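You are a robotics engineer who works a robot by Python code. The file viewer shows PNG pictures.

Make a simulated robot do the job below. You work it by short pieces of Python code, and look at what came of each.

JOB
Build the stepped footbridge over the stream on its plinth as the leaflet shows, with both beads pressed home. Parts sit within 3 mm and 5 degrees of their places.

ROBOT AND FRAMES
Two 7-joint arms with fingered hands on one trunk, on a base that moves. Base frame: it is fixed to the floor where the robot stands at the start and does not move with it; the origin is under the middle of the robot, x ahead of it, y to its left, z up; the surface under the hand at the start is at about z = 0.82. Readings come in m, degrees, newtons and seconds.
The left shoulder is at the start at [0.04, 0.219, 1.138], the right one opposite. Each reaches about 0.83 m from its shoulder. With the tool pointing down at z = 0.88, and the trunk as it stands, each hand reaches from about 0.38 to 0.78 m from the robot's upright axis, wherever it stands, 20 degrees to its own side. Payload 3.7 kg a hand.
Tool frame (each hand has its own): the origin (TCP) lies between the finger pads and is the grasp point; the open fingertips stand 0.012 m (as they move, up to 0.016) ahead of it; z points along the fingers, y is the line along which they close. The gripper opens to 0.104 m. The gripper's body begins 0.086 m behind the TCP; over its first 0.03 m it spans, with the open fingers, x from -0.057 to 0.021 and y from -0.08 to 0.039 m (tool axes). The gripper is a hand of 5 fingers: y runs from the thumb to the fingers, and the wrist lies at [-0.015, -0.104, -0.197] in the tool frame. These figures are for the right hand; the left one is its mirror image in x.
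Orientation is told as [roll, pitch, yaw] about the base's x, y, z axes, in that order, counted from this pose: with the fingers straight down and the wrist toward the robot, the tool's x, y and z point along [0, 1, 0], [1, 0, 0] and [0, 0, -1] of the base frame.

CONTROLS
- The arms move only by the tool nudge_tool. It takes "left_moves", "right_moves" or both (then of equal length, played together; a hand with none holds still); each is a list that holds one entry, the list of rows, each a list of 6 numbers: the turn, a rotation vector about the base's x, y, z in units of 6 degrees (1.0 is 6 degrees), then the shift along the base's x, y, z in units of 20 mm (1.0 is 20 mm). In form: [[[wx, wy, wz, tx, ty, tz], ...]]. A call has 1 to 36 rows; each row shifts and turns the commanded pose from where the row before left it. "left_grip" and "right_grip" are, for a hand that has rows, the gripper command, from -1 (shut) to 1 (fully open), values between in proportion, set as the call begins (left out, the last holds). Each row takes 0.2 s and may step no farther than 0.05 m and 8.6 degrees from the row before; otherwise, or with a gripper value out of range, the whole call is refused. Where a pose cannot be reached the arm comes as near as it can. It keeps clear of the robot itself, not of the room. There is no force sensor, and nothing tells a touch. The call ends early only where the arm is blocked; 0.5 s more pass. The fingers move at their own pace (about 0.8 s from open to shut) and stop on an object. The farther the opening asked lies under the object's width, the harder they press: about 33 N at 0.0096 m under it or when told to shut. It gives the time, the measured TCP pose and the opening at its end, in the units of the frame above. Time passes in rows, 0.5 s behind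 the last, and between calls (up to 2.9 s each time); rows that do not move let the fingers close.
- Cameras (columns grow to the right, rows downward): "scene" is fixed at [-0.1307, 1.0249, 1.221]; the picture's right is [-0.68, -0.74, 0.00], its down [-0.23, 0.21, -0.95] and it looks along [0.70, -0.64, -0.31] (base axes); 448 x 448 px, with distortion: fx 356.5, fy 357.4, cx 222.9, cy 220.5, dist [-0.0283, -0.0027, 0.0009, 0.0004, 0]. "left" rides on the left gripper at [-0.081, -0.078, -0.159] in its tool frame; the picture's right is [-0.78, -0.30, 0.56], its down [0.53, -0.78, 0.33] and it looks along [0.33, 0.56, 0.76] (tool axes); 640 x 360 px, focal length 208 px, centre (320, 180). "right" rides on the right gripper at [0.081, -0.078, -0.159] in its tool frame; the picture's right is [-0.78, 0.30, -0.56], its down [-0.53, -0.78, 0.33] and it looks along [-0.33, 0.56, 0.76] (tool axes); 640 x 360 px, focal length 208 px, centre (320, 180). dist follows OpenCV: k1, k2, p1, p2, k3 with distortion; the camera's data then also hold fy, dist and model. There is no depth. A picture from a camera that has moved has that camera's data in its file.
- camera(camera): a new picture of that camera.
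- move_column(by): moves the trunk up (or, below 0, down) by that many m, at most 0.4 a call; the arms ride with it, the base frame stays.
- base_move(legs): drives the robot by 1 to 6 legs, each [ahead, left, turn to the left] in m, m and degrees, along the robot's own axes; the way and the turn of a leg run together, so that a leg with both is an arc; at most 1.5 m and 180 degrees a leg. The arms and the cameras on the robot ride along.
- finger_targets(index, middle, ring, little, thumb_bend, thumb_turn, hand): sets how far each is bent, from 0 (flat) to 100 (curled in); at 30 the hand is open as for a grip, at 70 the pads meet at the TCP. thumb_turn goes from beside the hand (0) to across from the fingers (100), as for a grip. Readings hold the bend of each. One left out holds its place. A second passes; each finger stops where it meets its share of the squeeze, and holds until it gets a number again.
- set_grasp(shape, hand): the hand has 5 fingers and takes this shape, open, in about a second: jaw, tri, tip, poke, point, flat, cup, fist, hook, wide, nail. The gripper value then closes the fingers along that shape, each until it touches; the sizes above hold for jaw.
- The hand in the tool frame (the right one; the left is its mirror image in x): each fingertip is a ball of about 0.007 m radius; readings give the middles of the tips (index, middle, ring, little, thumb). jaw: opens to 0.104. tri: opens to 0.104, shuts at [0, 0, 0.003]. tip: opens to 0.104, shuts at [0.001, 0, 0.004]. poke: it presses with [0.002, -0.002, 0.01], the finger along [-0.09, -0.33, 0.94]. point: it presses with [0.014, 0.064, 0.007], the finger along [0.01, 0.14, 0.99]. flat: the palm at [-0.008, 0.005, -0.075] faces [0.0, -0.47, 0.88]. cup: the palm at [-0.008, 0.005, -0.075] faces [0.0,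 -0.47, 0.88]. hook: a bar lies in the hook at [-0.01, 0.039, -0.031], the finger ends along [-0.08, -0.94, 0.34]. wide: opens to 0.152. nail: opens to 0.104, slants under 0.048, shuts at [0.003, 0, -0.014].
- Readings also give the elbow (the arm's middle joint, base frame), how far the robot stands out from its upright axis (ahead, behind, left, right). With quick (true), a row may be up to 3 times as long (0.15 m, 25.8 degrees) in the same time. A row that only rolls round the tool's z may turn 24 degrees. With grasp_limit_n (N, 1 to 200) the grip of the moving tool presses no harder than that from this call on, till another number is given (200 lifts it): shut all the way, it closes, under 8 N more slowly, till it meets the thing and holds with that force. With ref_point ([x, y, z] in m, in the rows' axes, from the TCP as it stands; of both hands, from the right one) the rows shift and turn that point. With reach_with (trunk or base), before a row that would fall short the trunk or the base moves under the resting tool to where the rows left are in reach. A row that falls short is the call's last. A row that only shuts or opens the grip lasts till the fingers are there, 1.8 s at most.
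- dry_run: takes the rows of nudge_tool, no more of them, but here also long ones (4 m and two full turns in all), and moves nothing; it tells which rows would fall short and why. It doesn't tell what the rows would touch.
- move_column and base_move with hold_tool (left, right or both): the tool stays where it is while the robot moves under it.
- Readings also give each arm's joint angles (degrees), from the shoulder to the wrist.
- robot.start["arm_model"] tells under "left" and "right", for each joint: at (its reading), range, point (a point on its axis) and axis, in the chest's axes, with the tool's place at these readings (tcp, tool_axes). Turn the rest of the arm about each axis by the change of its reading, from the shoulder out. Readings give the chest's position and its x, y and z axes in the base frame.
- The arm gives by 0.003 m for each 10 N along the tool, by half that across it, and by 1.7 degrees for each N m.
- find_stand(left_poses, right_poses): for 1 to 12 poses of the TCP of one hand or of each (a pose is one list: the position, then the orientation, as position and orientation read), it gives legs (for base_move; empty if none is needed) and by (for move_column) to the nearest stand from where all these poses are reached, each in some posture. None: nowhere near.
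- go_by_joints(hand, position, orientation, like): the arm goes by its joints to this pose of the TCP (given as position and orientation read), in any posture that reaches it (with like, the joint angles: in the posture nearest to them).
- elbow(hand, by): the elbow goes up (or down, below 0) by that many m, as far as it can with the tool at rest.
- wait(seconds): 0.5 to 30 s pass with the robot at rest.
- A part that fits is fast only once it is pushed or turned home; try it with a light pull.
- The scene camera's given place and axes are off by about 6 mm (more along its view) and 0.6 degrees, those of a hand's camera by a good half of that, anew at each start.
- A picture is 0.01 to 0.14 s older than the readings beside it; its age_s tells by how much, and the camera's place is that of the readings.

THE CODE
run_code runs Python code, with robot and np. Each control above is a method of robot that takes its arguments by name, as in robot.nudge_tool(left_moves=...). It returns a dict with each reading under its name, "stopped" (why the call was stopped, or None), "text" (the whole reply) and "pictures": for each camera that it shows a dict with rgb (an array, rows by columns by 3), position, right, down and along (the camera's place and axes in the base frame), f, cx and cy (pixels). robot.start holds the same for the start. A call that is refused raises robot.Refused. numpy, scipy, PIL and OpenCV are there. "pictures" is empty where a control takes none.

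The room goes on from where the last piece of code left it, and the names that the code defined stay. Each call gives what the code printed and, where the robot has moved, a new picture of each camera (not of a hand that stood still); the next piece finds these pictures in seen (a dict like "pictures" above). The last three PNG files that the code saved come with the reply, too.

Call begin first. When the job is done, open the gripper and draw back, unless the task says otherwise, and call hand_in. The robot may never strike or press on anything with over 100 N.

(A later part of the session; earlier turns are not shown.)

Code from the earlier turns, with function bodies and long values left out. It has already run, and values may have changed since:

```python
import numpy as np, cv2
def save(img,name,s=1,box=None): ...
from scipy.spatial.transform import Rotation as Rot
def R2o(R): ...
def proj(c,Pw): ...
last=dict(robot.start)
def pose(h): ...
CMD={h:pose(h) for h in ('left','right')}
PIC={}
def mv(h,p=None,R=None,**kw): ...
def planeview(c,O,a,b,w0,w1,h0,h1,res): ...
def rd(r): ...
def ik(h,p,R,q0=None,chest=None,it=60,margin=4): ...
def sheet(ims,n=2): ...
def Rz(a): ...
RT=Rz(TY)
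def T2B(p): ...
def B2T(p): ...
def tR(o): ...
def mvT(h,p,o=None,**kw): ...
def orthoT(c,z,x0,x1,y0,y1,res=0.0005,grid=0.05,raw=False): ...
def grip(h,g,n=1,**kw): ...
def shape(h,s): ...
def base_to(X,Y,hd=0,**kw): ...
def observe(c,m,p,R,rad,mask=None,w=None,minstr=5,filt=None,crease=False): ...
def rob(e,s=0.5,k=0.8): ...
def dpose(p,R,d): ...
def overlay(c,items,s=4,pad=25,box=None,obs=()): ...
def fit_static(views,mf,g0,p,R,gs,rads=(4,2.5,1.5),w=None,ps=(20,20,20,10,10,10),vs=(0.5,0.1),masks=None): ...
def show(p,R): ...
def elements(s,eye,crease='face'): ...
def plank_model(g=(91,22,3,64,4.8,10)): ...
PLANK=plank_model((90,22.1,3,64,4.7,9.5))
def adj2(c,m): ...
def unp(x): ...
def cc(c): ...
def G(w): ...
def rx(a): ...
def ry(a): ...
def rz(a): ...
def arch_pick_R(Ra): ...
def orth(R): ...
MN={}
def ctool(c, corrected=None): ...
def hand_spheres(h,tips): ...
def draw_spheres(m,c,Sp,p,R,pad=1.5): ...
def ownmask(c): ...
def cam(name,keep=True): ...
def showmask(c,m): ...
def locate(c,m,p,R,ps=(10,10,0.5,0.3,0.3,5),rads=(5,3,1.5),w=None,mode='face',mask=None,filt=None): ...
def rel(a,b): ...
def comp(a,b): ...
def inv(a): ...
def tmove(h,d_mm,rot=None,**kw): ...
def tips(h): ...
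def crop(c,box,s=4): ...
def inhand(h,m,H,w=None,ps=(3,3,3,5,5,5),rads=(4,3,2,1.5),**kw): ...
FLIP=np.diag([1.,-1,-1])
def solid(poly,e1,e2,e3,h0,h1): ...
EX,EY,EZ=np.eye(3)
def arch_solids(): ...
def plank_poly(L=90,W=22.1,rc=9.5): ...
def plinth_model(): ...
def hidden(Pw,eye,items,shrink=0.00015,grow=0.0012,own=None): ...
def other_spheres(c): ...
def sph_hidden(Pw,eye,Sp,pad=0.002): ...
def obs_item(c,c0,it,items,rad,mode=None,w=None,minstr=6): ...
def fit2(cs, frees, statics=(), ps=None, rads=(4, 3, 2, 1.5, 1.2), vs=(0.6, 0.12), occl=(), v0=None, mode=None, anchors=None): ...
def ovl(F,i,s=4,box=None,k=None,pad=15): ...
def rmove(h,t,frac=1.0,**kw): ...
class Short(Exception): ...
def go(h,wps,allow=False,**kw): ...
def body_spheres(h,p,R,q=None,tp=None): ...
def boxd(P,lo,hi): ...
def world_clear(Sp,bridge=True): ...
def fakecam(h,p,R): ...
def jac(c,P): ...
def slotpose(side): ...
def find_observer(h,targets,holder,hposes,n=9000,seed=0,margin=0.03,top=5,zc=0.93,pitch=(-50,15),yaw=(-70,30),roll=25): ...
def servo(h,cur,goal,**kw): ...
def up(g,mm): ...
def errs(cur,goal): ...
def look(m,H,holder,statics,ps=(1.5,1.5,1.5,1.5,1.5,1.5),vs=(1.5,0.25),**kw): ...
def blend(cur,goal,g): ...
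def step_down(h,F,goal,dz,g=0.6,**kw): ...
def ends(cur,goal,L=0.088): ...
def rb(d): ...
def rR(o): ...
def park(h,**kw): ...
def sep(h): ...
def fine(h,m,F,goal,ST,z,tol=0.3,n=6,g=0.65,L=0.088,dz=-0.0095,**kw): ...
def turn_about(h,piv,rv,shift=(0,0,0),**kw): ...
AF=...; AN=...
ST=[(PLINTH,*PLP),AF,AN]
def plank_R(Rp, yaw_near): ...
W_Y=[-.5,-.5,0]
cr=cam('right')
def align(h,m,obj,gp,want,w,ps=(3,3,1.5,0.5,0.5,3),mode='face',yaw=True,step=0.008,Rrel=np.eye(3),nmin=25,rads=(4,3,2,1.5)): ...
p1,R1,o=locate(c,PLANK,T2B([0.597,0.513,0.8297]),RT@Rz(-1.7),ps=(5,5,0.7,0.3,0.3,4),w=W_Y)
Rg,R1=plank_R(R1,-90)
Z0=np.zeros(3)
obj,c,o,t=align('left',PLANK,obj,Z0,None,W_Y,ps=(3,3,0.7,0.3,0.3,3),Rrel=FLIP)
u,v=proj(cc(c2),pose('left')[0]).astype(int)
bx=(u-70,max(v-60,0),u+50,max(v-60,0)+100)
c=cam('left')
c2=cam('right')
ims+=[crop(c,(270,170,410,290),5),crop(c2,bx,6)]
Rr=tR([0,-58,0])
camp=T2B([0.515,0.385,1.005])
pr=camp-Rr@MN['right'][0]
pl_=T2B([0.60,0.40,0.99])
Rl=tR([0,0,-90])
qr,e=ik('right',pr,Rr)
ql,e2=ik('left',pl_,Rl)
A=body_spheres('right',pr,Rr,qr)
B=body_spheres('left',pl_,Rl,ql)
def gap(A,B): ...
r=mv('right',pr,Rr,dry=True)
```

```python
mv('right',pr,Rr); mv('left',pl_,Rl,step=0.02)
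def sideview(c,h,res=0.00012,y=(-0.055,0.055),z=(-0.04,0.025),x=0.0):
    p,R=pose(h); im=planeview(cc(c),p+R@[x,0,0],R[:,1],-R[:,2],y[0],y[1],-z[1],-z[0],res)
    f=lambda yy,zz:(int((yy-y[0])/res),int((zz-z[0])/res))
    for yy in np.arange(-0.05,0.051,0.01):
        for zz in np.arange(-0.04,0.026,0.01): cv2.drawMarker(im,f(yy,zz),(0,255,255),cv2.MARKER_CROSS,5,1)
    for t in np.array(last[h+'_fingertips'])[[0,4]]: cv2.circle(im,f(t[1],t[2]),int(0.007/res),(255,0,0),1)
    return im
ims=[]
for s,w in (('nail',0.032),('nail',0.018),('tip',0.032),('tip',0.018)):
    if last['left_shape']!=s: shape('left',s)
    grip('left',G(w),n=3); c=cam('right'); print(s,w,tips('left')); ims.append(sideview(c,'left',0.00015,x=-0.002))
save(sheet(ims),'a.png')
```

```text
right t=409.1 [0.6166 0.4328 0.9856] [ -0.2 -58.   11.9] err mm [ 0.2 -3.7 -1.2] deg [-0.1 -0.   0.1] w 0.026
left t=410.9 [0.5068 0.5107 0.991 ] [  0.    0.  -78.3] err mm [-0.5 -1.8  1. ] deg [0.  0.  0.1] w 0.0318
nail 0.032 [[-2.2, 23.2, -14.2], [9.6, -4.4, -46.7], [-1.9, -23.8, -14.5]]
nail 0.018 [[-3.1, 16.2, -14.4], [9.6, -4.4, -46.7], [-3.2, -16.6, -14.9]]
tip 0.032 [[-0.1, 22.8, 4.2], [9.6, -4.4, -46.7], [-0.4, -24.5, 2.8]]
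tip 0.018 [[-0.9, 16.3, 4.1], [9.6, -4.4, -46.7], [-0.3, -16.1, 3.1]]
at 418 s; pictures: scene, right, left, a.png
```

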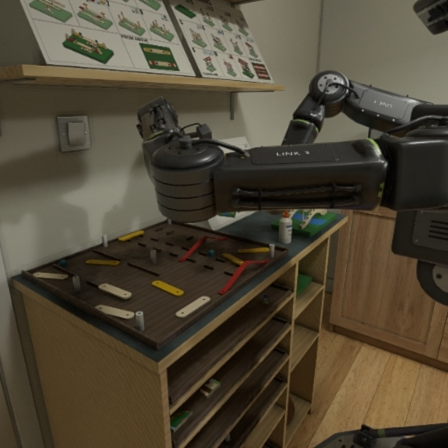

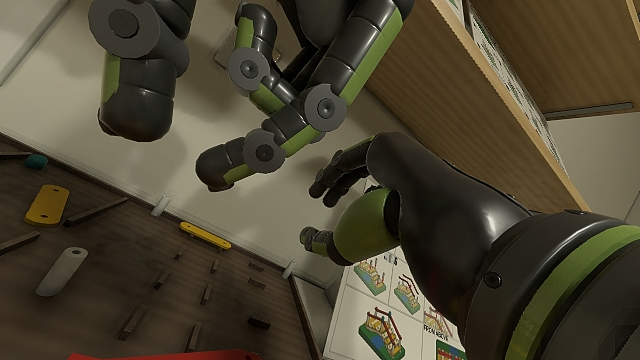

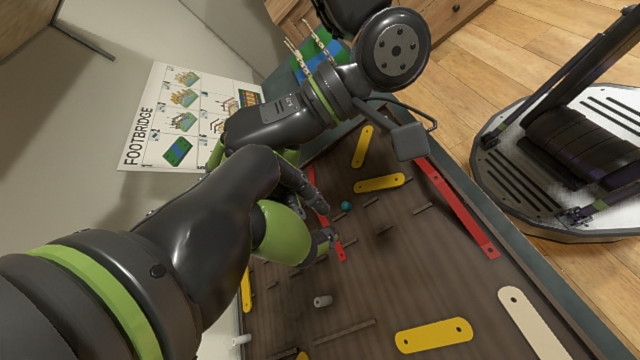

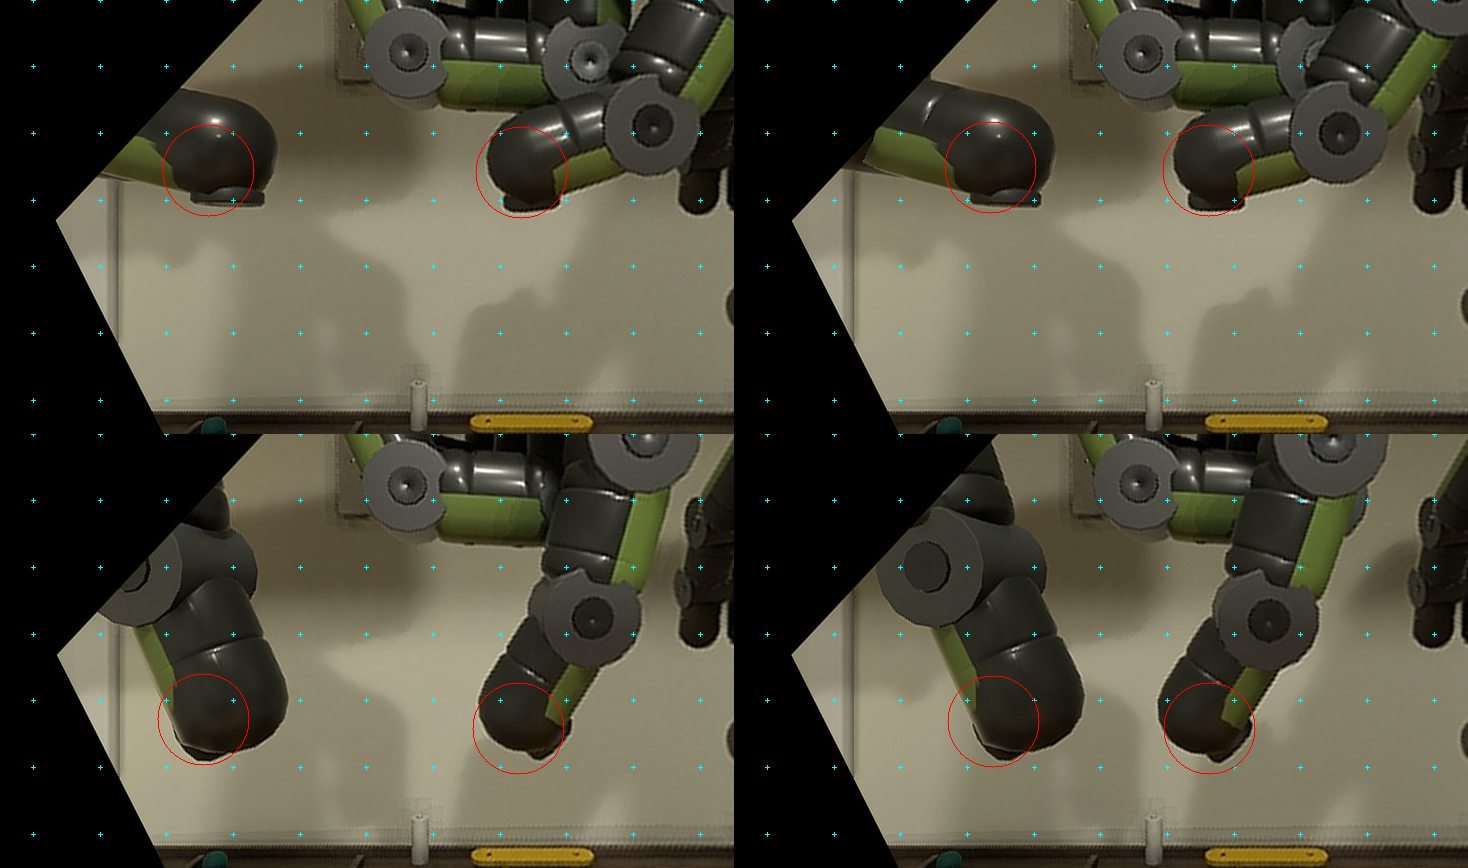

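```python
shape('left','nail'); grip('left',G(0.030),n=2)
mvT('left',[0.60,0.52,0.99],[0,0,-90],step=0.03)
mvT('right',[0.58,0.34,0.94],[0,-25,30])
c=cam('left'); p1,R1,o=locate(c,PLANK,*obj,ps=(6,6,0.7,0.3,0.3,6),w=W_Y); print(show(p1,R1),o['e'],o['n'])
Rg,R1=plank_R(R1,-90)
go('left',[(np.r_[p1[:2],0.86],Rg)])
obj,c,o,t=align('left',PLANK,(p1,R1),Z0,[-2.5,-0.3,2],W_Y,ps=(5,5,0.7,0.3,0.3,3),Rrel=FLIP)
obj,c,o,t=align('left',PLANK,obj,Z0,[-2.5,-0.3,-7],W_Y,ps=(3,3,1,0.3,0.3,3),Rrel=FLIP,step=0.005)
for k in range(4):
    obj,c,o,t=align('left',PLANK,obj,Z0,None,W_Y,ps=(3,3,1,0.3,0.3,3),Rrel=FLIP); print(round(CMD['left'][0][2],4),pose('left')[0][2],round(ctool(c)[0][2],4),tips('left'))
    if k<3: tmove('left',[0,0,1.4],quiet=True)
c2=cam('right'); u,v=proj(cc(c2),pose('left')[0]).astype(int); bx=(u-70,max(v-60,0),u+50,max(v-60,0)+100)
save(sheet([crop(c,(270,170,410,290),5),crop(c2,bx,6)]),'a.png')
```

```text
left t=422.3 [0.4834 0.6282 0.9903] [ -0.2  -0.3 -78.2] err mm [ 0.2 -1.8  0.3] deg [-0.3  0.1  0.2] w 0.0308
NOTE {'right hand out of reach, approached as far as the arm can': 'row 4 (row 4: joint 3, 5 at its end (1 is at the shoulder); short by 0.01 m and 4.0 degrees)'}
right t=424.0 [0.5472 0.4415 0.9604] [ -2.6 -38.4  30.2] err mm [47.4 -8.2 20.4] deg [  6.1 -12.2 -12.7] w 0.026
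Traceback (most recent call last):
  File "code70", line 4, in <module>
    mvT('right',[0.58,0.34,0.94],[0,-25,30])
    ~~~^^^^^^^^^^^^^^^^^^^^^^^^^^^^^^^^^^^^^
  File "code17", line 8, in mvT
    def mvT(h,p,o=None,**kw): return mv(h,T2B(p) if p is not None else None,tR(o) if o is not None else None,**kw)
                                     ~~^^^^^^^^^^^^^^^^^^^^^^^^^^^^^^^^^^^^^^^^^^^^^^^^^^^^^^^^^^^^^^^^^^^^^^^^^^^
  File "code4", line 33, in mv
    def mv(h,p=None,R=None,**kw): return go(h,[(p,R)],**kw)
                                         ~~^^^^^^^^^^^^^^^^
  File "code48", line 6, in go
    if r.get('bad') and not allow: raise Short('move fell short')
                                   ^^^^^^^^^^^^^^^^^^^^^^^^^^^^^^
Short: move fell short
at 424 s; pictures: scene, right, left
```

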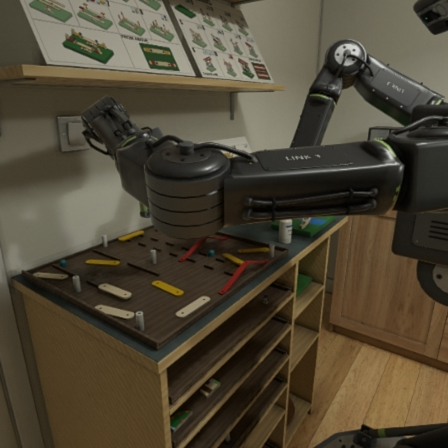

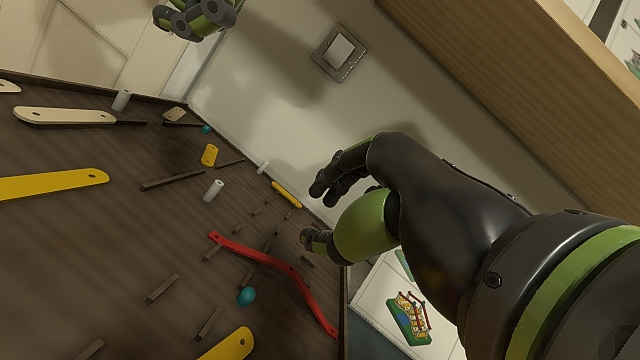

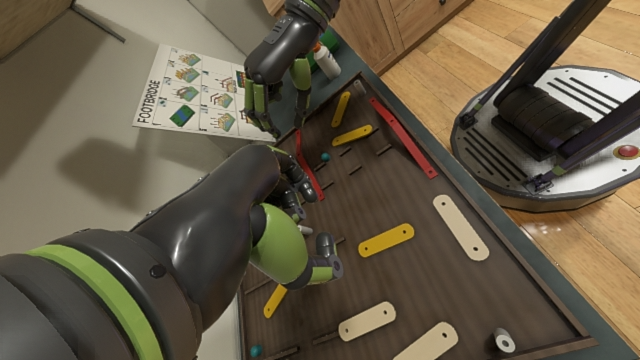

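```python
mvT('right',[0.60,0.20,1.07],[0,-5,0]); mvT('right',[0.47,0.0,1.12],[0,0,0]); q=last['right_joint angles']; print(q,B2T(last['right_elbow']))
def by_joints(h,p,R,like):
    r=rd(robot.go_by_joints(hand=h,position=[float(x) for x in p],orientation=[float(x) for x in R2o(R)],like=[float(x) for x in like])); CMD[h]=(np.array(p,float),R); print(last[h+'_joint angles'],pose(h)[0]-p,B2T(last[h+'_elbow'])); return r
q2,e=ik('right',T2B([0.50,0.0,1.12]),tR([0,0,0]),[85,55,-65,115,70,-95,55]); print(q2,e)
r=by_joints('right',T2B([0.50,0.0,1.12]),tR([0,0,0]),q2)
```

```text
right t=425.8 [0.5463 0.3166 1.0706] [-0.1 -4.8 11.8] err mm [-1.2  0.   0.6] deg [-0.1  0.2  0.2] w 0.026
right t=428.0 [0.4624 0.0951 1.1198] [-0.1 -0.1 11.9] err mm [ 2.   0.6 -0.2] deg [-0.1 -0.1  0.3] w 0.026
[149.8, 69.8, -117.4, 126.3, -87.2, 80.5, -126.1] [ 0.1891 -0.2362  1.2452]
[  94.0625   64.528   -55.8321  121.0343   80.2239 -100.1181   51.2309] 1.5097948530627889e-06
[90.9, 65.1, -52.7, 121.9, 79.7, -100.4, 50.9] [0.     0.0013 0.0003] [ 0.2669 -0.224   1.1617]
at 434 s; pictures: scene, right
```

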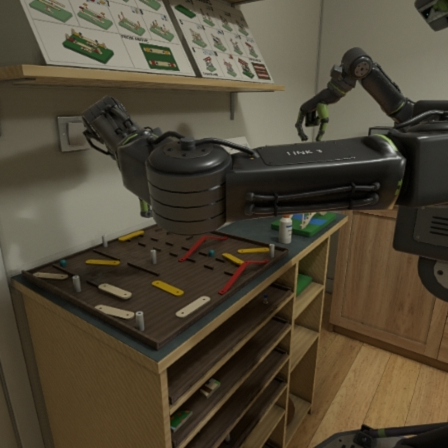

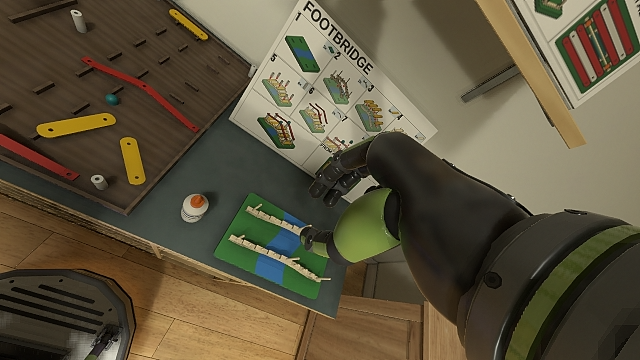

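```python
go('right',[(T2B([0.56,0.22,1.05]),tR([0,-10,20])),(T2B([0.58,0.34,0.94]),tR([0,-25,35]))]); print(last['right_joint angles'])
c=cam('left'); p1,R1,o=locate(c,PLANK,*obj,ps=(6,6,0.7,0.3,0.3,6),w=W_Y); print(show(p1,R1),o['e'],o['n'])
Rg,R1=plank_R(R1,-90)
go('left',[(np.r_[p1[:2],0.86],Rg)])
obj,c,o,t=align('left',PLANK,(p1,R1),Z0,[-2.5,-0.3,2],W_Y,ps=(5,5,0.7,0.3,0.3,3),Rrel=FLIP)
obj,c,o,t=align('left',PLANK,obj,Z0,[-2.5,-0.3,-7],W_Y,ps=(3,3,1,0.3,0.3,3),Rrel=FLIP,step=0.005)
for k in range(4):
    obj,c,o,t=align('left',PLANK,obj,Z0,None,W_Y,ps=(3,3,1,0.3,0.3,3),Rrel=FLIP); print(round(CMD['left'][0][2],4),pose('left')[0][2],round(ctool(c)[0][2],4),tips('left'))
    if k<3: tmove('left',[0,0,1.4],quiet=True)
c2=cam('right'); u,v=proj(cc(c2),pose('left')[0]).astype(int); bx=(u-70,max(v-60,0),u+50,max(v-60,0)+100)
save(sheet([crop(c,(270,170,410,290),5),crop(c2,bx,6)]),'a.png')
```

```text
right t=436.3 [0.4978 0.4506 0.9397] [  0.2 -25.1  46.6] err mm [-2.   0.9 -0.3] deg [0.2 0.1 0.1] w 0.026
[66.6, 24.5, -77.0, 113.5, 21.4, -61.5, 58.3]
(array([596. , 518.9, 830.2]), array([ 0.1, -0.1, -2.9])) 0.10470644532868308 86
left t=438.1 [0.4794 0.6258 0.8601] [ -0.2  -0.1 -81.6] err mm [-0.1 -2.3  0.1] deg [-0.1  0.2 -0.3] w 0.0308
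 seen [ 1.9 -1.9 29.7] ang -0.4 e 0.11 n 53
 seen [-3.6 -0.1  3.5] ang 0.2 e 0.06 n 56
 seen [-2.6 -0.3 -7.4] ang 0.3 e 0.07 n 51
0.8218 0.8229 0.8228 [[-2.1, 21.7, -14.1], [9.6, -4.4, -46.7], [-2.2, -23.8, -15.1]]
 seen [-2.3  0.7 -9.1] ang 0.2 e 0.10 n 48
0.8204 0.8223 0.8207 [[-2.1, 21.7, -14.1], [9.6, -4.4, -46.7], [-2.2, -23.8, -15.1]]
 seen [ -2.8   0.  -10.9] ang 0.2 e 0.09 n 48
0.819 0.819 0.8181 [[-2.1, 21.7, -14.1], [9.6, -4.4, -46.7], [-2.2, -23.8, -15.1]]
 seen [ -2.3   1.8 -10.7] ang 0.3 e 0.11 n 50
0.8176 0.8198 0.8187 [[-2.1, 21.7, -14.1], [9.6, -4.4, -46.7], [-2.2, -23.8, -15.1]]
at 442 s; pictures: scene, right, left, a.png
```

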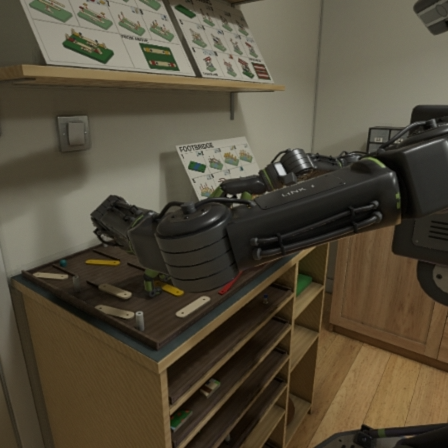

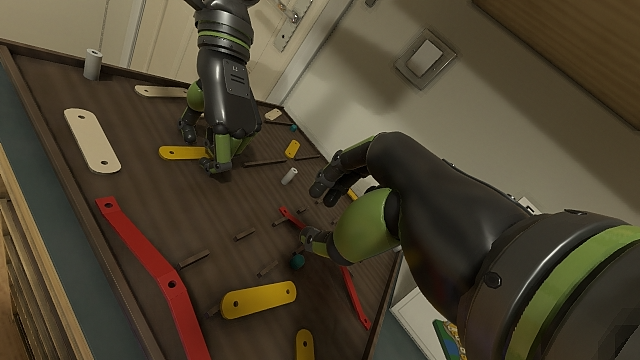

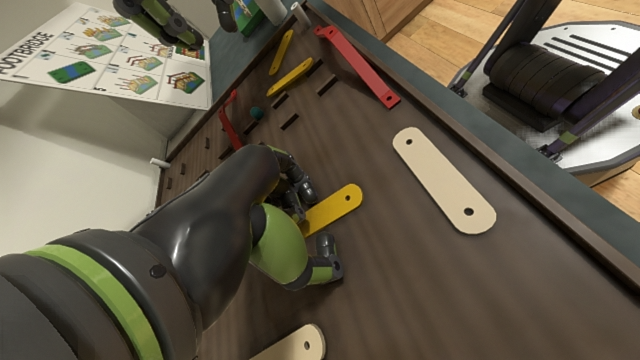

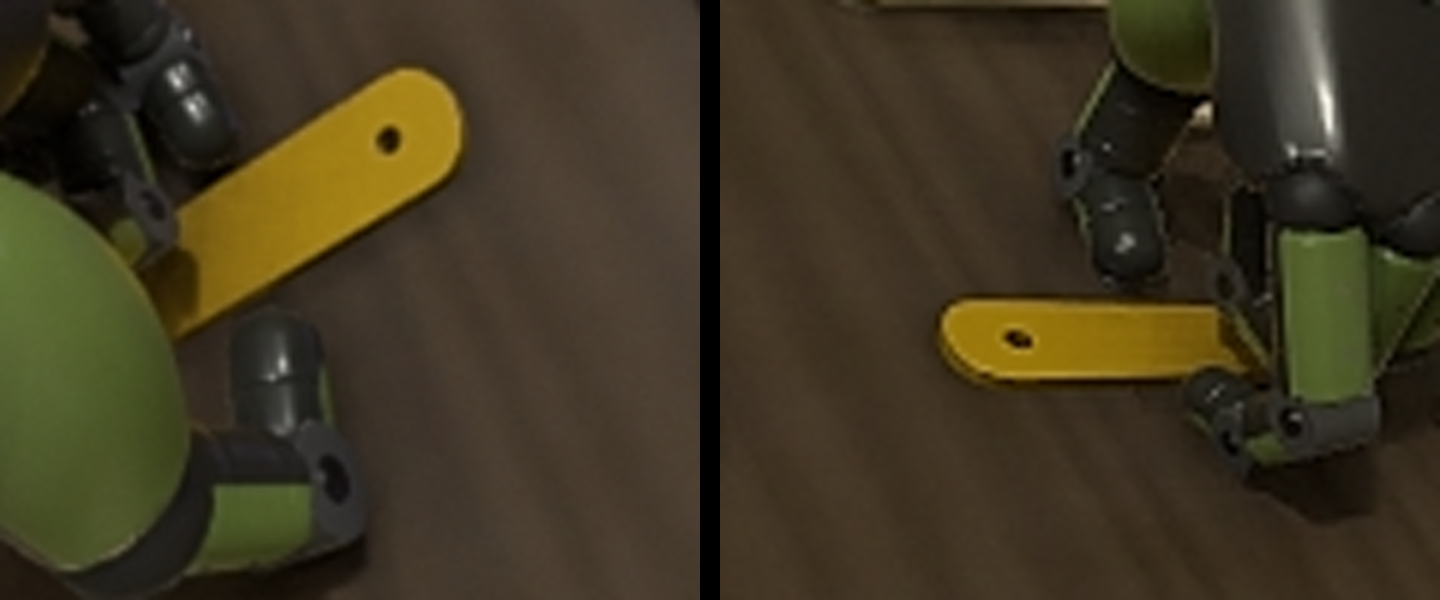

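```python
r=grip('left',-1,n=4,grasp_limit_n=5); print(r['left_gripper_width'],tips('left'),pose('left')[0][2])
c=cam('left'); c2=cam('right'); ims=[crop(c,(270,170,410,290),5),crop(c2,bx,6)]
p1,R1,o=locate(c,PLANK,*obj,ps=(3,3,2,3,3,5),w=W_Y); HL=rel(ctool(c),(p1,R1)); print(HL[0]*1000)
tmove('left',[0,0,-24],step=0.008); print(tips('left'))
c=cam('left'); c2=cam('right'); ims+=[crop(c,(270,170,410,290),5),crop(c2,bx,6)]
save(sheet(ims),'a.png')
```

```text
0.0178 [[-2.8, 15.4, -14.0], [8.7, -4.1, -49.9], [-2.8, -18.3, -15.2]] 0.8196
[ -2.0916  -0.3418 -10.4207]
left t=444.5 [0.482  0.6292 0.8428] [  0.   -0.1 -81.1] err mm [-0.5 -0.8  1.2] deg [-0.1 -0.   0. ] w 0.016
[[-3.1, 15.2, -13.3], [8.8, -2.9, -56.9], [-2.8, -17.0, -14.8]]
at 444 s; pictures: scene, left, a.png
```

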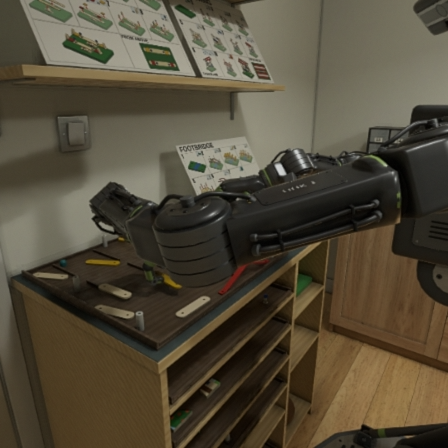

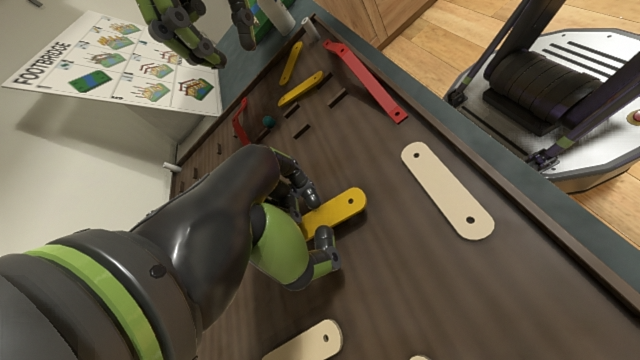

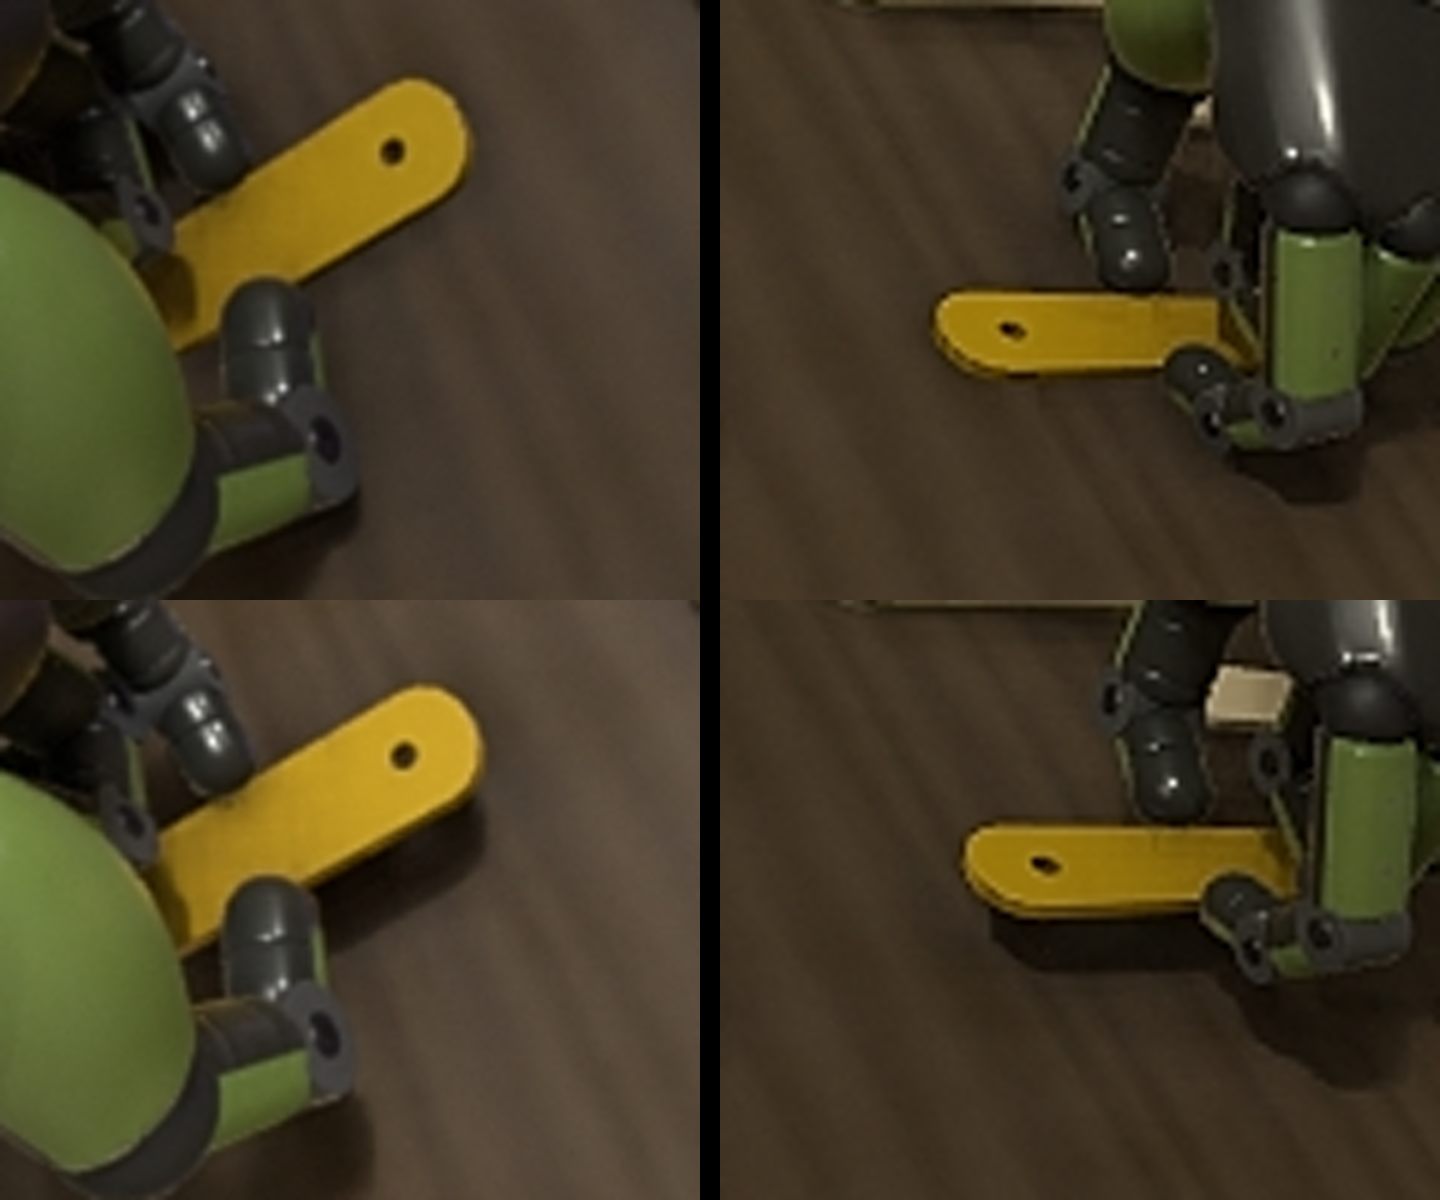

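```python
PLANK.mode='face'
for k in range(3):
    F=look(PLANK,HL,'left',[],ps=(3,3,3,6,6,6),vs=(0.8,0.15)); HL=F['H']; print(HL[0]*1000,Rot.from_matrix(HL[1]@FLIP).as_rotvec(degrees=True),F['v'][:,:3].ravel())
    if k: rd(robot.wait(seconds=4))
save(sheet([ovl(F,0,6),ovl(F,1,8)]),'a.png')
```

```text
hand shift [-0.2  0.2  1.4] [ 0.3  5.  -0.5] e 0.10 [[41], [36]] sd [0.76 0.85 1.07 0.84 0.76 0.49]
[-2.2881 -0.1706 -9.0106] [-0.063   4.9251 -0.1963] [-0.8194  0.1554  0.0323 -0.6949  0.164  -0.4862]
 hand shift [0.  0.1 0.1] [-0.1  0.1 -0. ] e 0.09 [[41], [36]] sd [0.76 0.85 1.07 0.84 0.76 0.49]
[-2.2464 -0.1098 -8.8904] [-0.1356  4.9825 -0.2193] [-0.784   0.1881  0.0325 -0.7066  0.2375 -0.4766]
 hand shift [-0.1 -0.1 -0.3] [ 0.5 -0.1  0.1] e 0.09 [[41], [36]] sd [0.76 0.85 1.07 0.83 0.77 0.49]
[-2.3316 -0.2082 -9.1432] [ 0.359   4.894  -0.1266] [-0.7619  0.1669  0.1185 -0.7005  0.166  -0.4785]
at 452 s; pictures: scene, a.png
```

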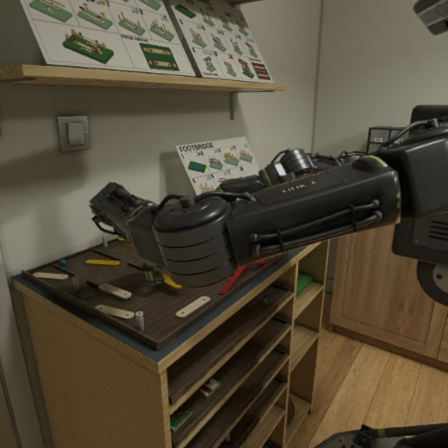

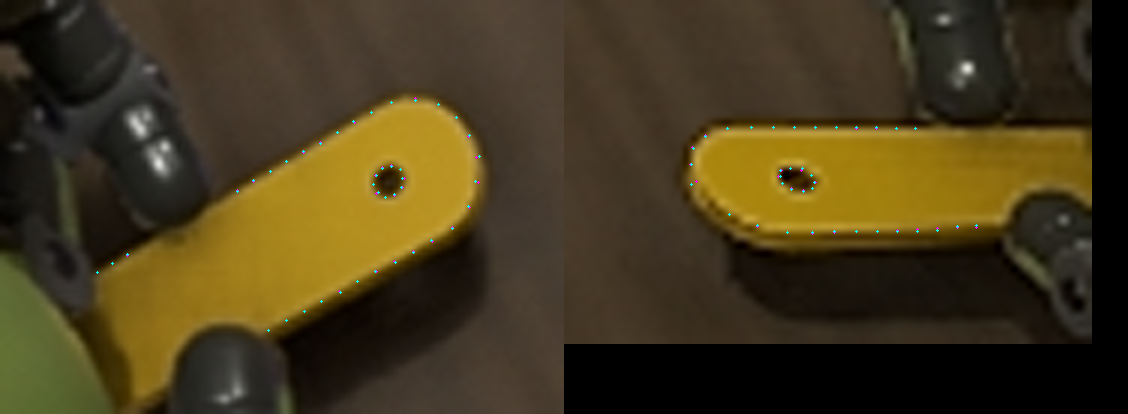

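```python
def hand_spheres(h,tips):
    tips=np.array(tips); sg=1 if h=='right' else -1; out=[]
    def chain(pts,rs):
        for i in range(len(pts)-1):
            for t in np.linspace(0,1,5): out.append(np.r_[(1-t)*np.array(pts[i])+t*np.array(pts[i+1]),(1-t)*rs[i]+t*rs[i+1]])
    nail=tips[4][2]<-0.008
    for i in range(4):
        t=tips[i]; kn=np.array([sg*(0.009-0.019*i),0.026,-0.082])
        if t[2]<-0.035: chain([t,t+[0,0.005,0.016],[t[0],0.034,t[2]+0.014],kn],[0.007,0.008,0.009,0.011])
        elif nail: chain([t,t+[0,0.020,-0.007],t+[0,0.030,-0.030],kn],[0.0065,0.008,0.009,0.011])
        else: chain([t,t+[0,0.0105-0.15*max(t[1]-0.02,0),-0.017],[(t[0]+kn[0])/2,0.55*t[1]+0.026,-0.040],kn],[0.0065,0.008,0.009,0.011])
    t=tips[4]
    if nail: chain([t,t+[0,-0.025,-0.009],[0,0.6*t[1]-0.028,-0.052],[0,0.25*t[1]-0.028,-0.075],[0,-0.025,-0.095]],[0.008,0.0105,0.012,0.019,0.02])
    else: chain([t,t+[0,-0.011+0.25*max(-t[1]-0.02,0),-0.023],[0,0.6*t[1]-0.02,-0.05],[0,0.25*t[1]-0.026,-0.075],[0,-0.025,-0.095]],[0.008,0.0105,0.011,0.019,0.02])
    return np.array(out)
def arch_pin(A,k,z=0):
    return A[1]+A[2]@[0.024*k,0,(12+8*(4-abs(k))+z)*1e-3]
TH=3.6
def plank_goal(k):
    # k=+4 is the left end. plank x along plinth +X, origin on its top face
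    a,b=arch_pin(AF,k),arch_pin(AN,k); x=(a-b); x[2]=0; x/=np.linalg.norm(x)
    return (a+b)/2+[0,0,TH*1e-3],np.stack([x,np.cross(EZ,x),EZ],1)
def holder_pose(goal,H,z): return comp(up(goal,z),inv(H))
for k in (-4,4):
    goal=plank_goal(k); hp=holder_pose(goal,HL,52); print(k,B2T(hp[0]),R2o(RT.T@hp[1]))
save(showmask(cam('left'),ownmask(PIC['left'])),'a.png',2)
```

```text
-4 [ 0.5399 -0.1843  0.9   ] [ -4.8936  -0.364  -90.3925]
4 [0.5395 0.0077 0.9002] [ -4.8936  -0.364  -90.3926]
at 452 s; pictures: a.png
```

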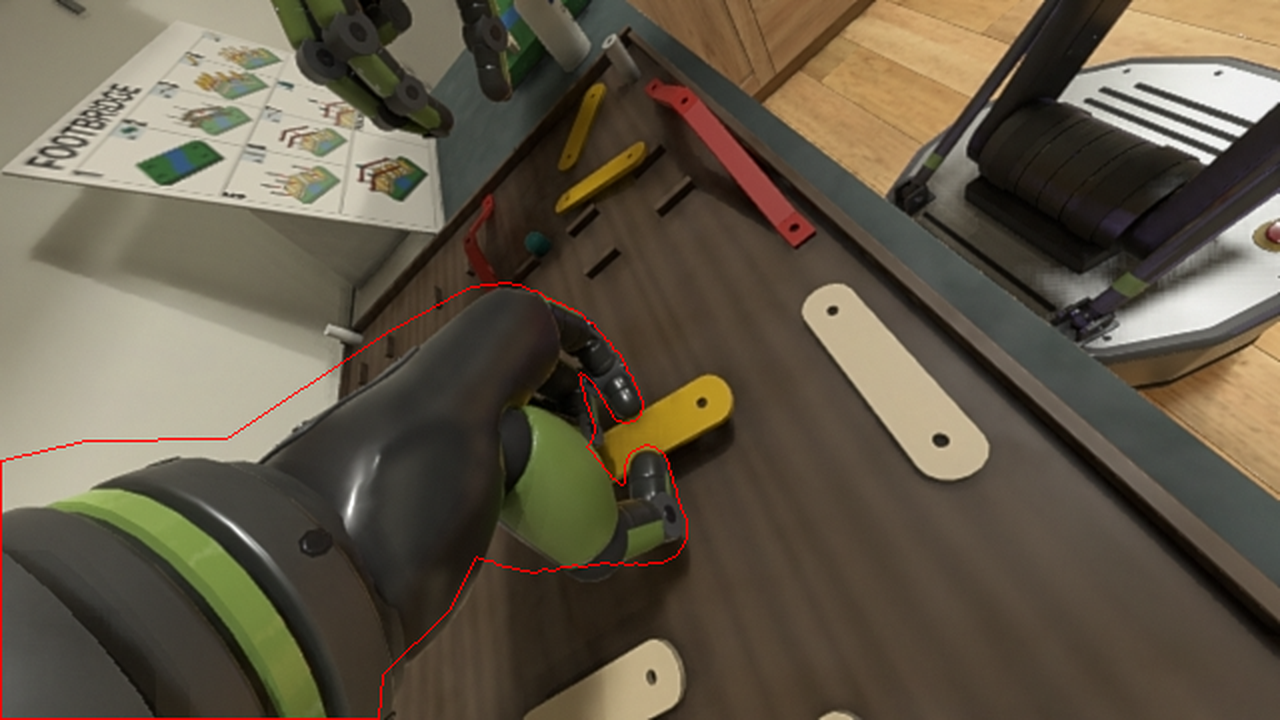

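```python
go('right',[(T2B([0.56,0.22,1.05]),tR([0,-10,20])),(rb([0.50,-0.27,1.06]),rR([0,0,0]))])
tmove('left',[0,0,-60],step=0.01)
mvT('left',[0.60,0.42,1.02],[0,0,-90],step=0.02)
HL,c,_,o=inhand('left',PLANK,HL,W_Y,ps=(1,1,1,2,2,2))
base_to(0.02,-0.12)
HL,c,_,o=inhand('left',PLANK,HL,W_Y,ps=(1,1,1,2,2,2)); print(B2T(pose('left')[0]),last['left_joint angles'])
goal=plank_goal(-4); hp=holder_pose(goal,HL,52)
tg=[goal[0]+goal[1]@[x,0,0.05] for x in (-0.032,0.032)]
ob=find_observer('right',tg,'left',[hp,holder_pose(goal,HL,20),holder_pose(goal,HL,100)],n=15000,top=6,zc=0.90,yaw=(-100,20),pitch=(-50,15))
```

```text
right t=455.2 [0.5633 0.1187 1.0596] [-0.   0.2 11.3] err mm [-0.6 -0.  -0.4] deg [-0.   0.2 -0.2] w 0.026
left t=457.4 [0.4817 0.6275 0.9023] [ -0.1  -0.1 -81.2] err mm [-0.8 -2.5  0.7] deg [-0.1  0.1 -0.1] w 0.016
left t=460.0 [0.5009 0.5329 1.0222] [ -0.1  -0.1 -78.8] err mm [-2.4  0.8  2.2] deg [-0.1  0.1 -0.4] w 0.016
in hand [-2.6 -0.4 -8.9] shift [-0.3 -0.1  0.2] rot [-0.2  1.2  0.7] e 0.11 n 44
base (array([ 0.0245, -0.1171]), 0.09999999999999964) t 463.1 [0.585, 0.355, 0.481, 0.56]
in hand [-2.7 -0.5 -9. ] shift [-0.1 -0.1 -0. ] rot [-0.8  0.4 -0.2] e 0.12 n 43
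[0.5423 0.0245 1.0209] [86.9, 39.8, -70.2, 78.4, 112.9, -83.3, -50.1]
0.99 [ 0.648 -0.334  0.842] [19. -3. 45.] [ 68.  29. -58.  39. 102. -69. -43.] cam [ 0.569 -0.377  1.015]
1.0 [ 0.581 -0.3    0.856] [ 14. -17.   3.] [ 51.  53. -66. 107.  28. -45.  66.] cam [ 0.454 -0.268  1.001]
1.0 [ 0.574 -0.322  0.867] [-4. -9. 13.] [ 61.  51. -71. 107.  36. -61.  48.] cam [ 0.455 -0.255  1.007]
1.01 [ 0.645 -0.278  0.867] [ 15. -15.  48.] [ 62.  33. -56.  58. 105. -57. -41.] cam [ 0.537 -0.344  1.016]
1.01 [ 0.657 -0.282  0.875] [  2. -14.  62.] [ 66.  32. -58.  56. 103. -60. -55.] cam [ 0.536 -0.347  1.014]
1.02 [ 0.599 -0.311  0.923] [ 20. -44.  -7.] [ 37.  53. -56. 114. -21. -42.  96.] cam [ 0.423 -0.27   0.996]
at 463 s; pictures: scene, right, left
```

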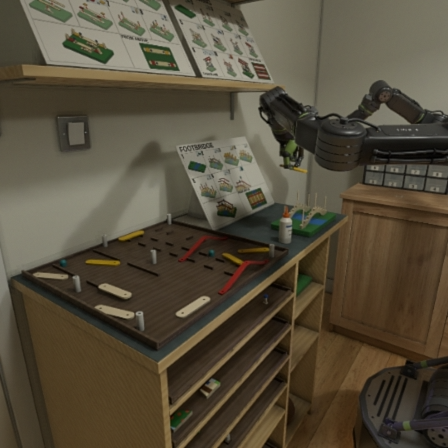

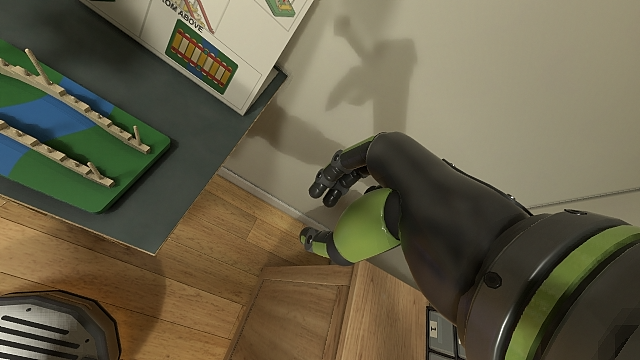

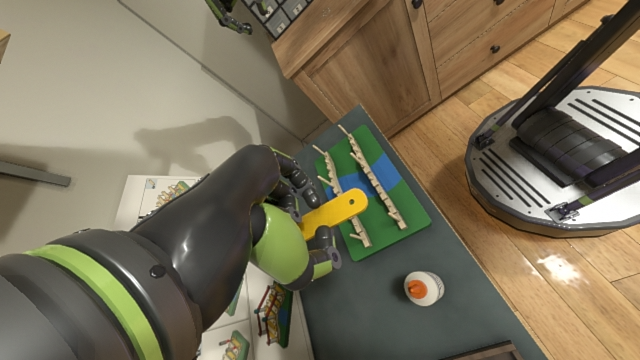

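```python
_wc=world_clear
def world_clear(Sp,bridge=True):
    out=_wc(Sp,bridge); P=B2T(Sp[:,:3]); r=Sp[:,3]
    out['cabinet']=(boxd(P,[-0.8,-1.5,0],[0.68,-0.71,0.82])-r).min(); out['drawers']=(boxd(P,[-0.8,-1.5,0],[0.68,-0.80,1.15])-r).min()
    return out
def check_obs(h,p,R,holder,hposes,tg):
    q,e=ik(h,p,R); Sp=body_spheres(h,p,R,q); c=fakecam(h,p,R); wc=world_clear(Sp); k=min(wc,key=wc.get)
    g=min(gap(Sp,body_spheres(holder,*x,ik(holder,*x)[0])) for x in hposes)
    print(np.round(q),round(e,4),'cam',np.round(B2T(c['position']),3),k,round(wc[k],3),'gap',round(g,3),'uv',np.round(proj(c,np.array(tg))).tolist(),'hid',sph_hidden(np.array(tg),c['position'],body_spheres(holder,*hposes[0])))
hps=[hp,holder_pose(goal,HL,20),holder_pose(goal,HL,100)]
for p,o in [([0.66,-0.30,0.87],[10,-25,55]),([0.66,-0.29,0.875],[10,-30,45]),([0.65,-0.30,0.87],[15,-35,35]),([0.66,-0.28,0.88],[5,-35,55])]:
    check_obs('right',T2B(p),tR(o),'left',hps,tg)
```

```text
[ 60.  32. -51.  50. 115. -59. -63.] 0.0 cam [ 0.535 -0.387  0.992] table 0.051 gap 0.085 uv [[100.0, 55.0], [206.0, 90.0]] hid [False False]
[ 54.  38. -52.  66. 114. -42. -53.] 0.0002 cam [ 0.515 -0.361  0.984] table 0.05 gap 0.08 uv [[49.0, 71.0], [185.0, 104.0]] hid [False False]
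[ 46.  42. -49.  73. 119. -31. -52.] 0.0003 cam [ 0.494 -0.364  0.969] table 0.051 gap 0.086 uv [[39.0, 80.0], [177.0, 108.0]] hid [False False]
[ 53.  35. -47.  60. 121. -48. -69.] 0.0 cam [ 0.514 -0.372  0.971] table 0.046 gap 0.067 uv [[97.0, 61.0], [208.0, 107.0]] hid [False False]
at 463 s; pictures: none, as the robot has not moved
```

```python
OBS_R=(T2B([0.66,-0.28,0.88]),tR([5,-35,55]))
wps=[(T2B([0.62,-0.33,1.0]),tR([5,-20,45])),OBS_R]
r=go('right',wps,dry=True); assert 'every row is in reach' in r
go('right',wps,step=0.03); print(last['right_joint angles'],world_clear(body_spheres('right',*pose('right'),last['right_joint angles'])))
hp=holder_pose(goal,HL,62)
wps=[(np.r_[hp[0][:2],1.0],hp[1]),hp]
r=go('left',wps,dry=True); assert 'every row is in reach' in r
go('left',wps,step=0.015)
F=look(PLANK,HL,'left',ST,ps=(1.5,1.5,1.5,2,2,2)); print(errs(F['cur'],goal),F['v'])
save(sheet([ovl(F,0,4,(260,130,500,330)),ovl(F,1,4,(40,10,280,230))]),'a.png')
```

```text
11 every row is in reach
right fingertips at the last pose, as now bent (base frame): [[0.702, -0.12, 0.887], [0.719, -0.126, 0.886], [0.717, -0.185, 0.918], [0.726, -0.194, 0.922], [0.697, -0.155, 0.864]]
right t=466.0 [ 0.7055 -0.1417  0.8782] [  5.2 -35.1  66.3] err mm [ 2.7 -0.1 -1.8] deg [ 0.2  0.1 -0.2] w 0.026
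[50.1, 33.0, -40.3, 59.9, 114.9, -51.1, -67.8] {'table': np.float64(0.04521877778707894), 'tray': np.float64(0.42491459138556265), 'bottle': np.float64(0.3515284955403544), 'bridge': np.float64(0.0692056279320481), 'leaflet': np.float64(0.07729706983985725), 'wall': np.float64(0.23457688440849722), 'shelf': np.float64(0.2611054043349685), 'scenecam': np.float64(1.2990904622999353), 'cabinet': np.float64(0.18993571039078233), 'drawers': np.float64(0.22601529108228097)}
9 every row is in reach
left fingertips at the last pose, as now bent (base frame): [[0.567, -0.086, 0.924], [0.58, -0.066, 0.967], [0.596, -0.06, 0.972], [0.608, -0.057, 0.975], [0.561, -0.055, 0.925]]
left t=471.0 [ 0.5648 -0.069   0.9102] [ -6.3   0.7 -78.4] err mm [-1.2  3.1  0.1] deg [ 0.1 -0.2  0. ] w 0.016
 hand shift [ 0.1 -0.1 -0.1] [ 0.1  2.9 -0.6] e 0.15 [[33, 42, 54, 108], [55, 95, 110, 65]] sd [0.16 0.2  0.12 0.31 0.15 0.34]
(array([ 2.38,  2.4 , 63.01]), array([ 0.33, -3.13,  0.58])) [[-1.2519 -1.4563  0.99   -0.1272 -0.0123  0.0357]
 [ 0.3263  1.743  -0.0242 -0.1402 -0.343   0.1386]]
at 471 s; pictures: scene, right, left, a.png
```

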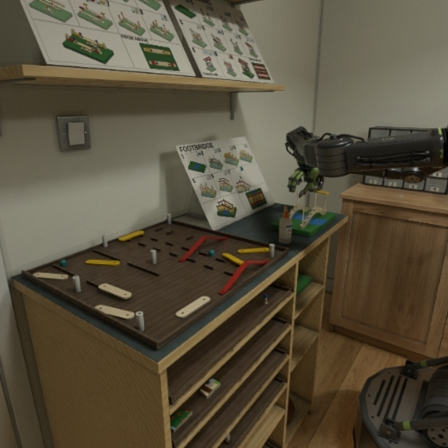

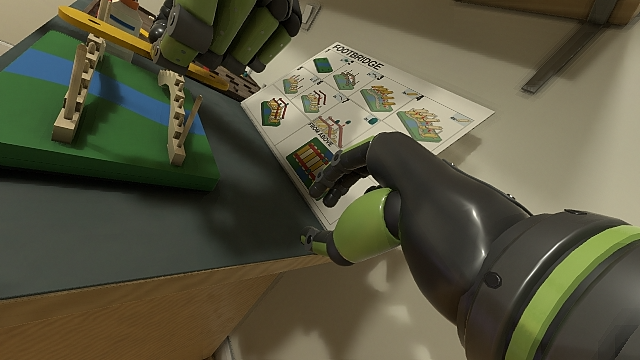

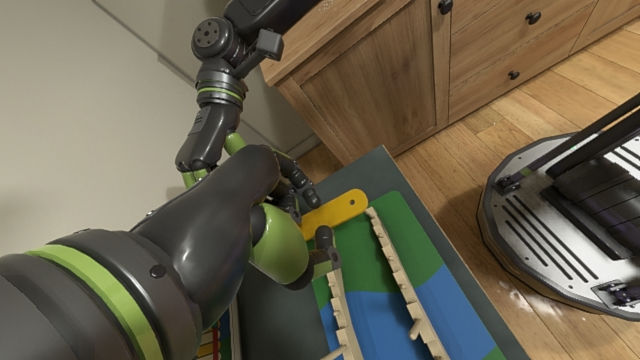

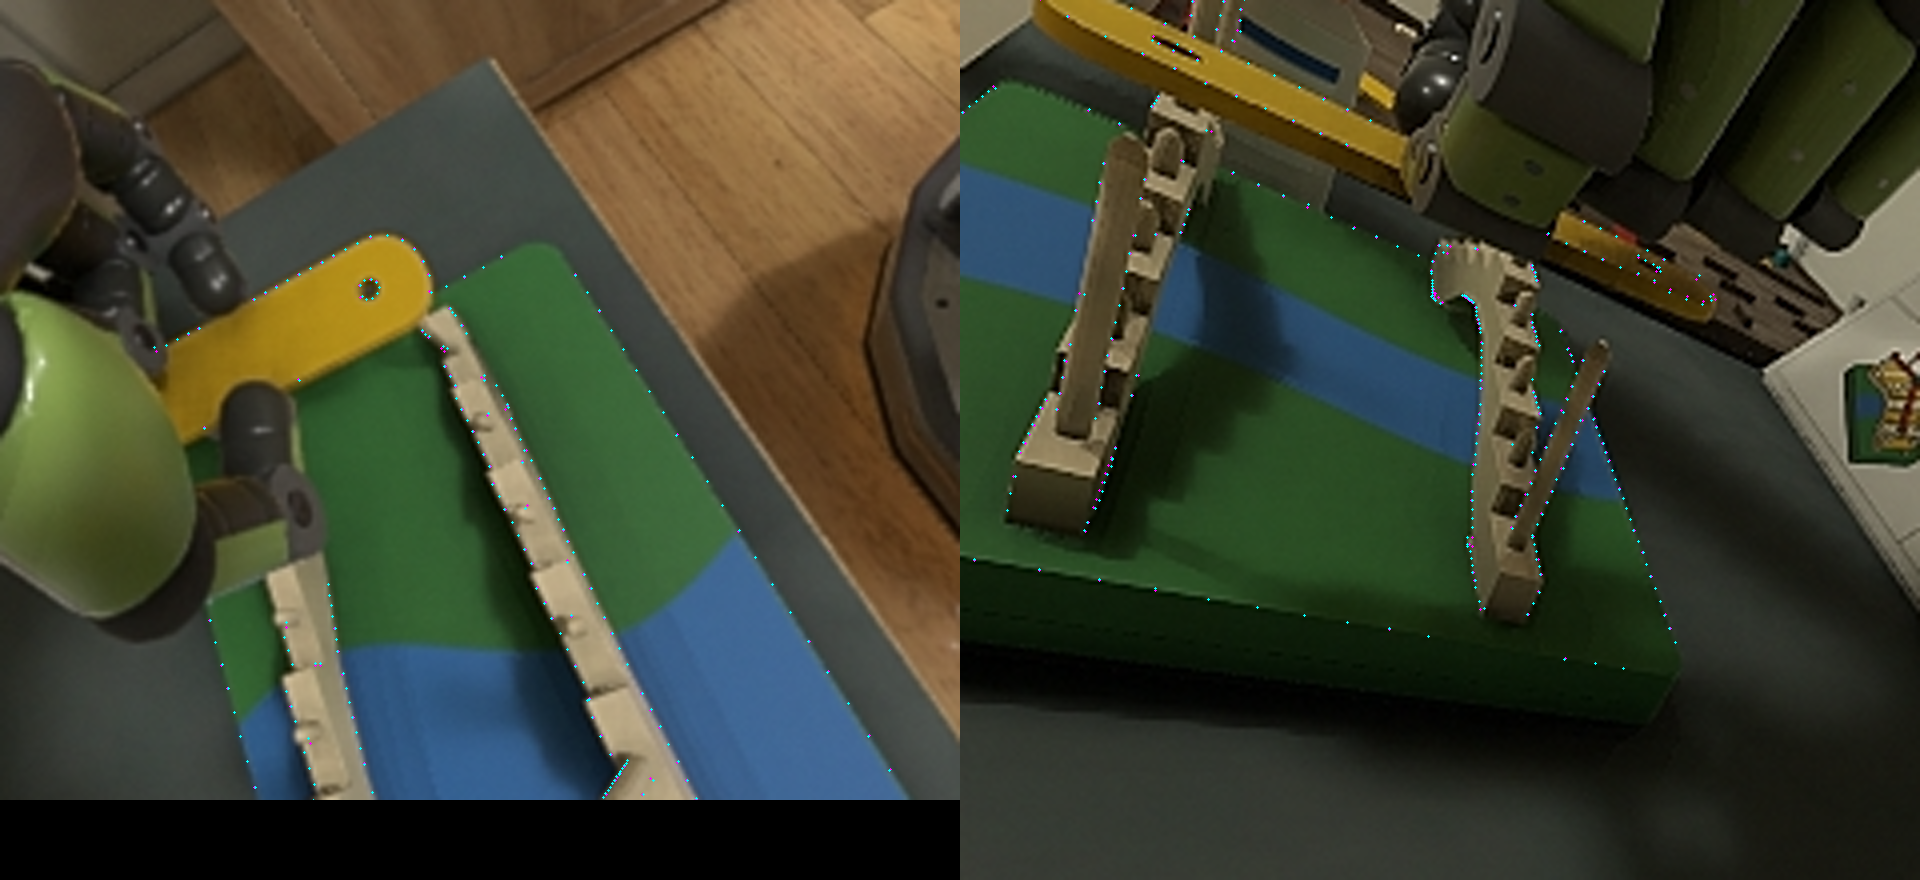

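```python
OBS_R=(T2B([0.655,-0.275,0.90]),tR([5,-32,55])); mv('right',*OBS_R)
servo('left',F['cur'],up(goal,56),step=0.008,quiet=True)
cl=cam('left'); cr=cam('right'); H0=F['H']
for th in (3,3.5,4,4.5):
    m=plank_model((90,22.1,th,64,4.8,9.5)); m.solids=[solid(plank_poly(),EX,EY,EZ,-th,0)]; m.mode='all'
    Fx=fit2([cl,cr],[(m,*comp(ctool(cl),H0))],ST,ps=[(1.5,1.5,1.5,2,2,2)],vs=(1.5,0.25),v0=F['v'],rads=(2.5,2,1.5,1.2))
    o=Fx['O'][1][0]; _,p,R=Fx['items'][0]; e=((proj(Fx['cams'][1],o['P']@R.T+p)-o['uv'])*o['nn']).sum(1); lo=o['P'][:,2]<-0.001
    print(th,errs((p,R),goal),np.median(e[lo]),np.median(np.abs(e)),lo.sum())
    if th==4: F4=Fx
save(ovl(F4,1,8,(70,20,260,140)),'a.png')
```

```text
right t=472.3 [ 0.7004 -0.1361  0.8987] [  5.1 -32.   66.4] err mm [ 3.5  1.6 -1.3] deg [ 0.   0.1 -0.1] w 0.026
3 (array([ 0.02, -0.77, 56.38]), array([ 0.4 ,  0.61, -0.27])) -0.39406745099244245 0.2615969782120887 21
3.5 (array([ 0.04, -0.77, 56.49]), array([ 0.2 ,  0.46, -0.15])) -0.0854360786872659 0.16893569736260614 23
4 (array([ 0.08, -0.64, 56.58]), array([-0.34,  0.46,  0.1 ])) 0.19772607238549791 0.19211463105065568 22
4.5 (array([ 0.01, -0.59, 56.72]), array([-0.17,  0.16,  0.34])) 0.562053582367356 0.23039923406919993 16
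at 473 s; pictures: scene, right, left, a.png
```

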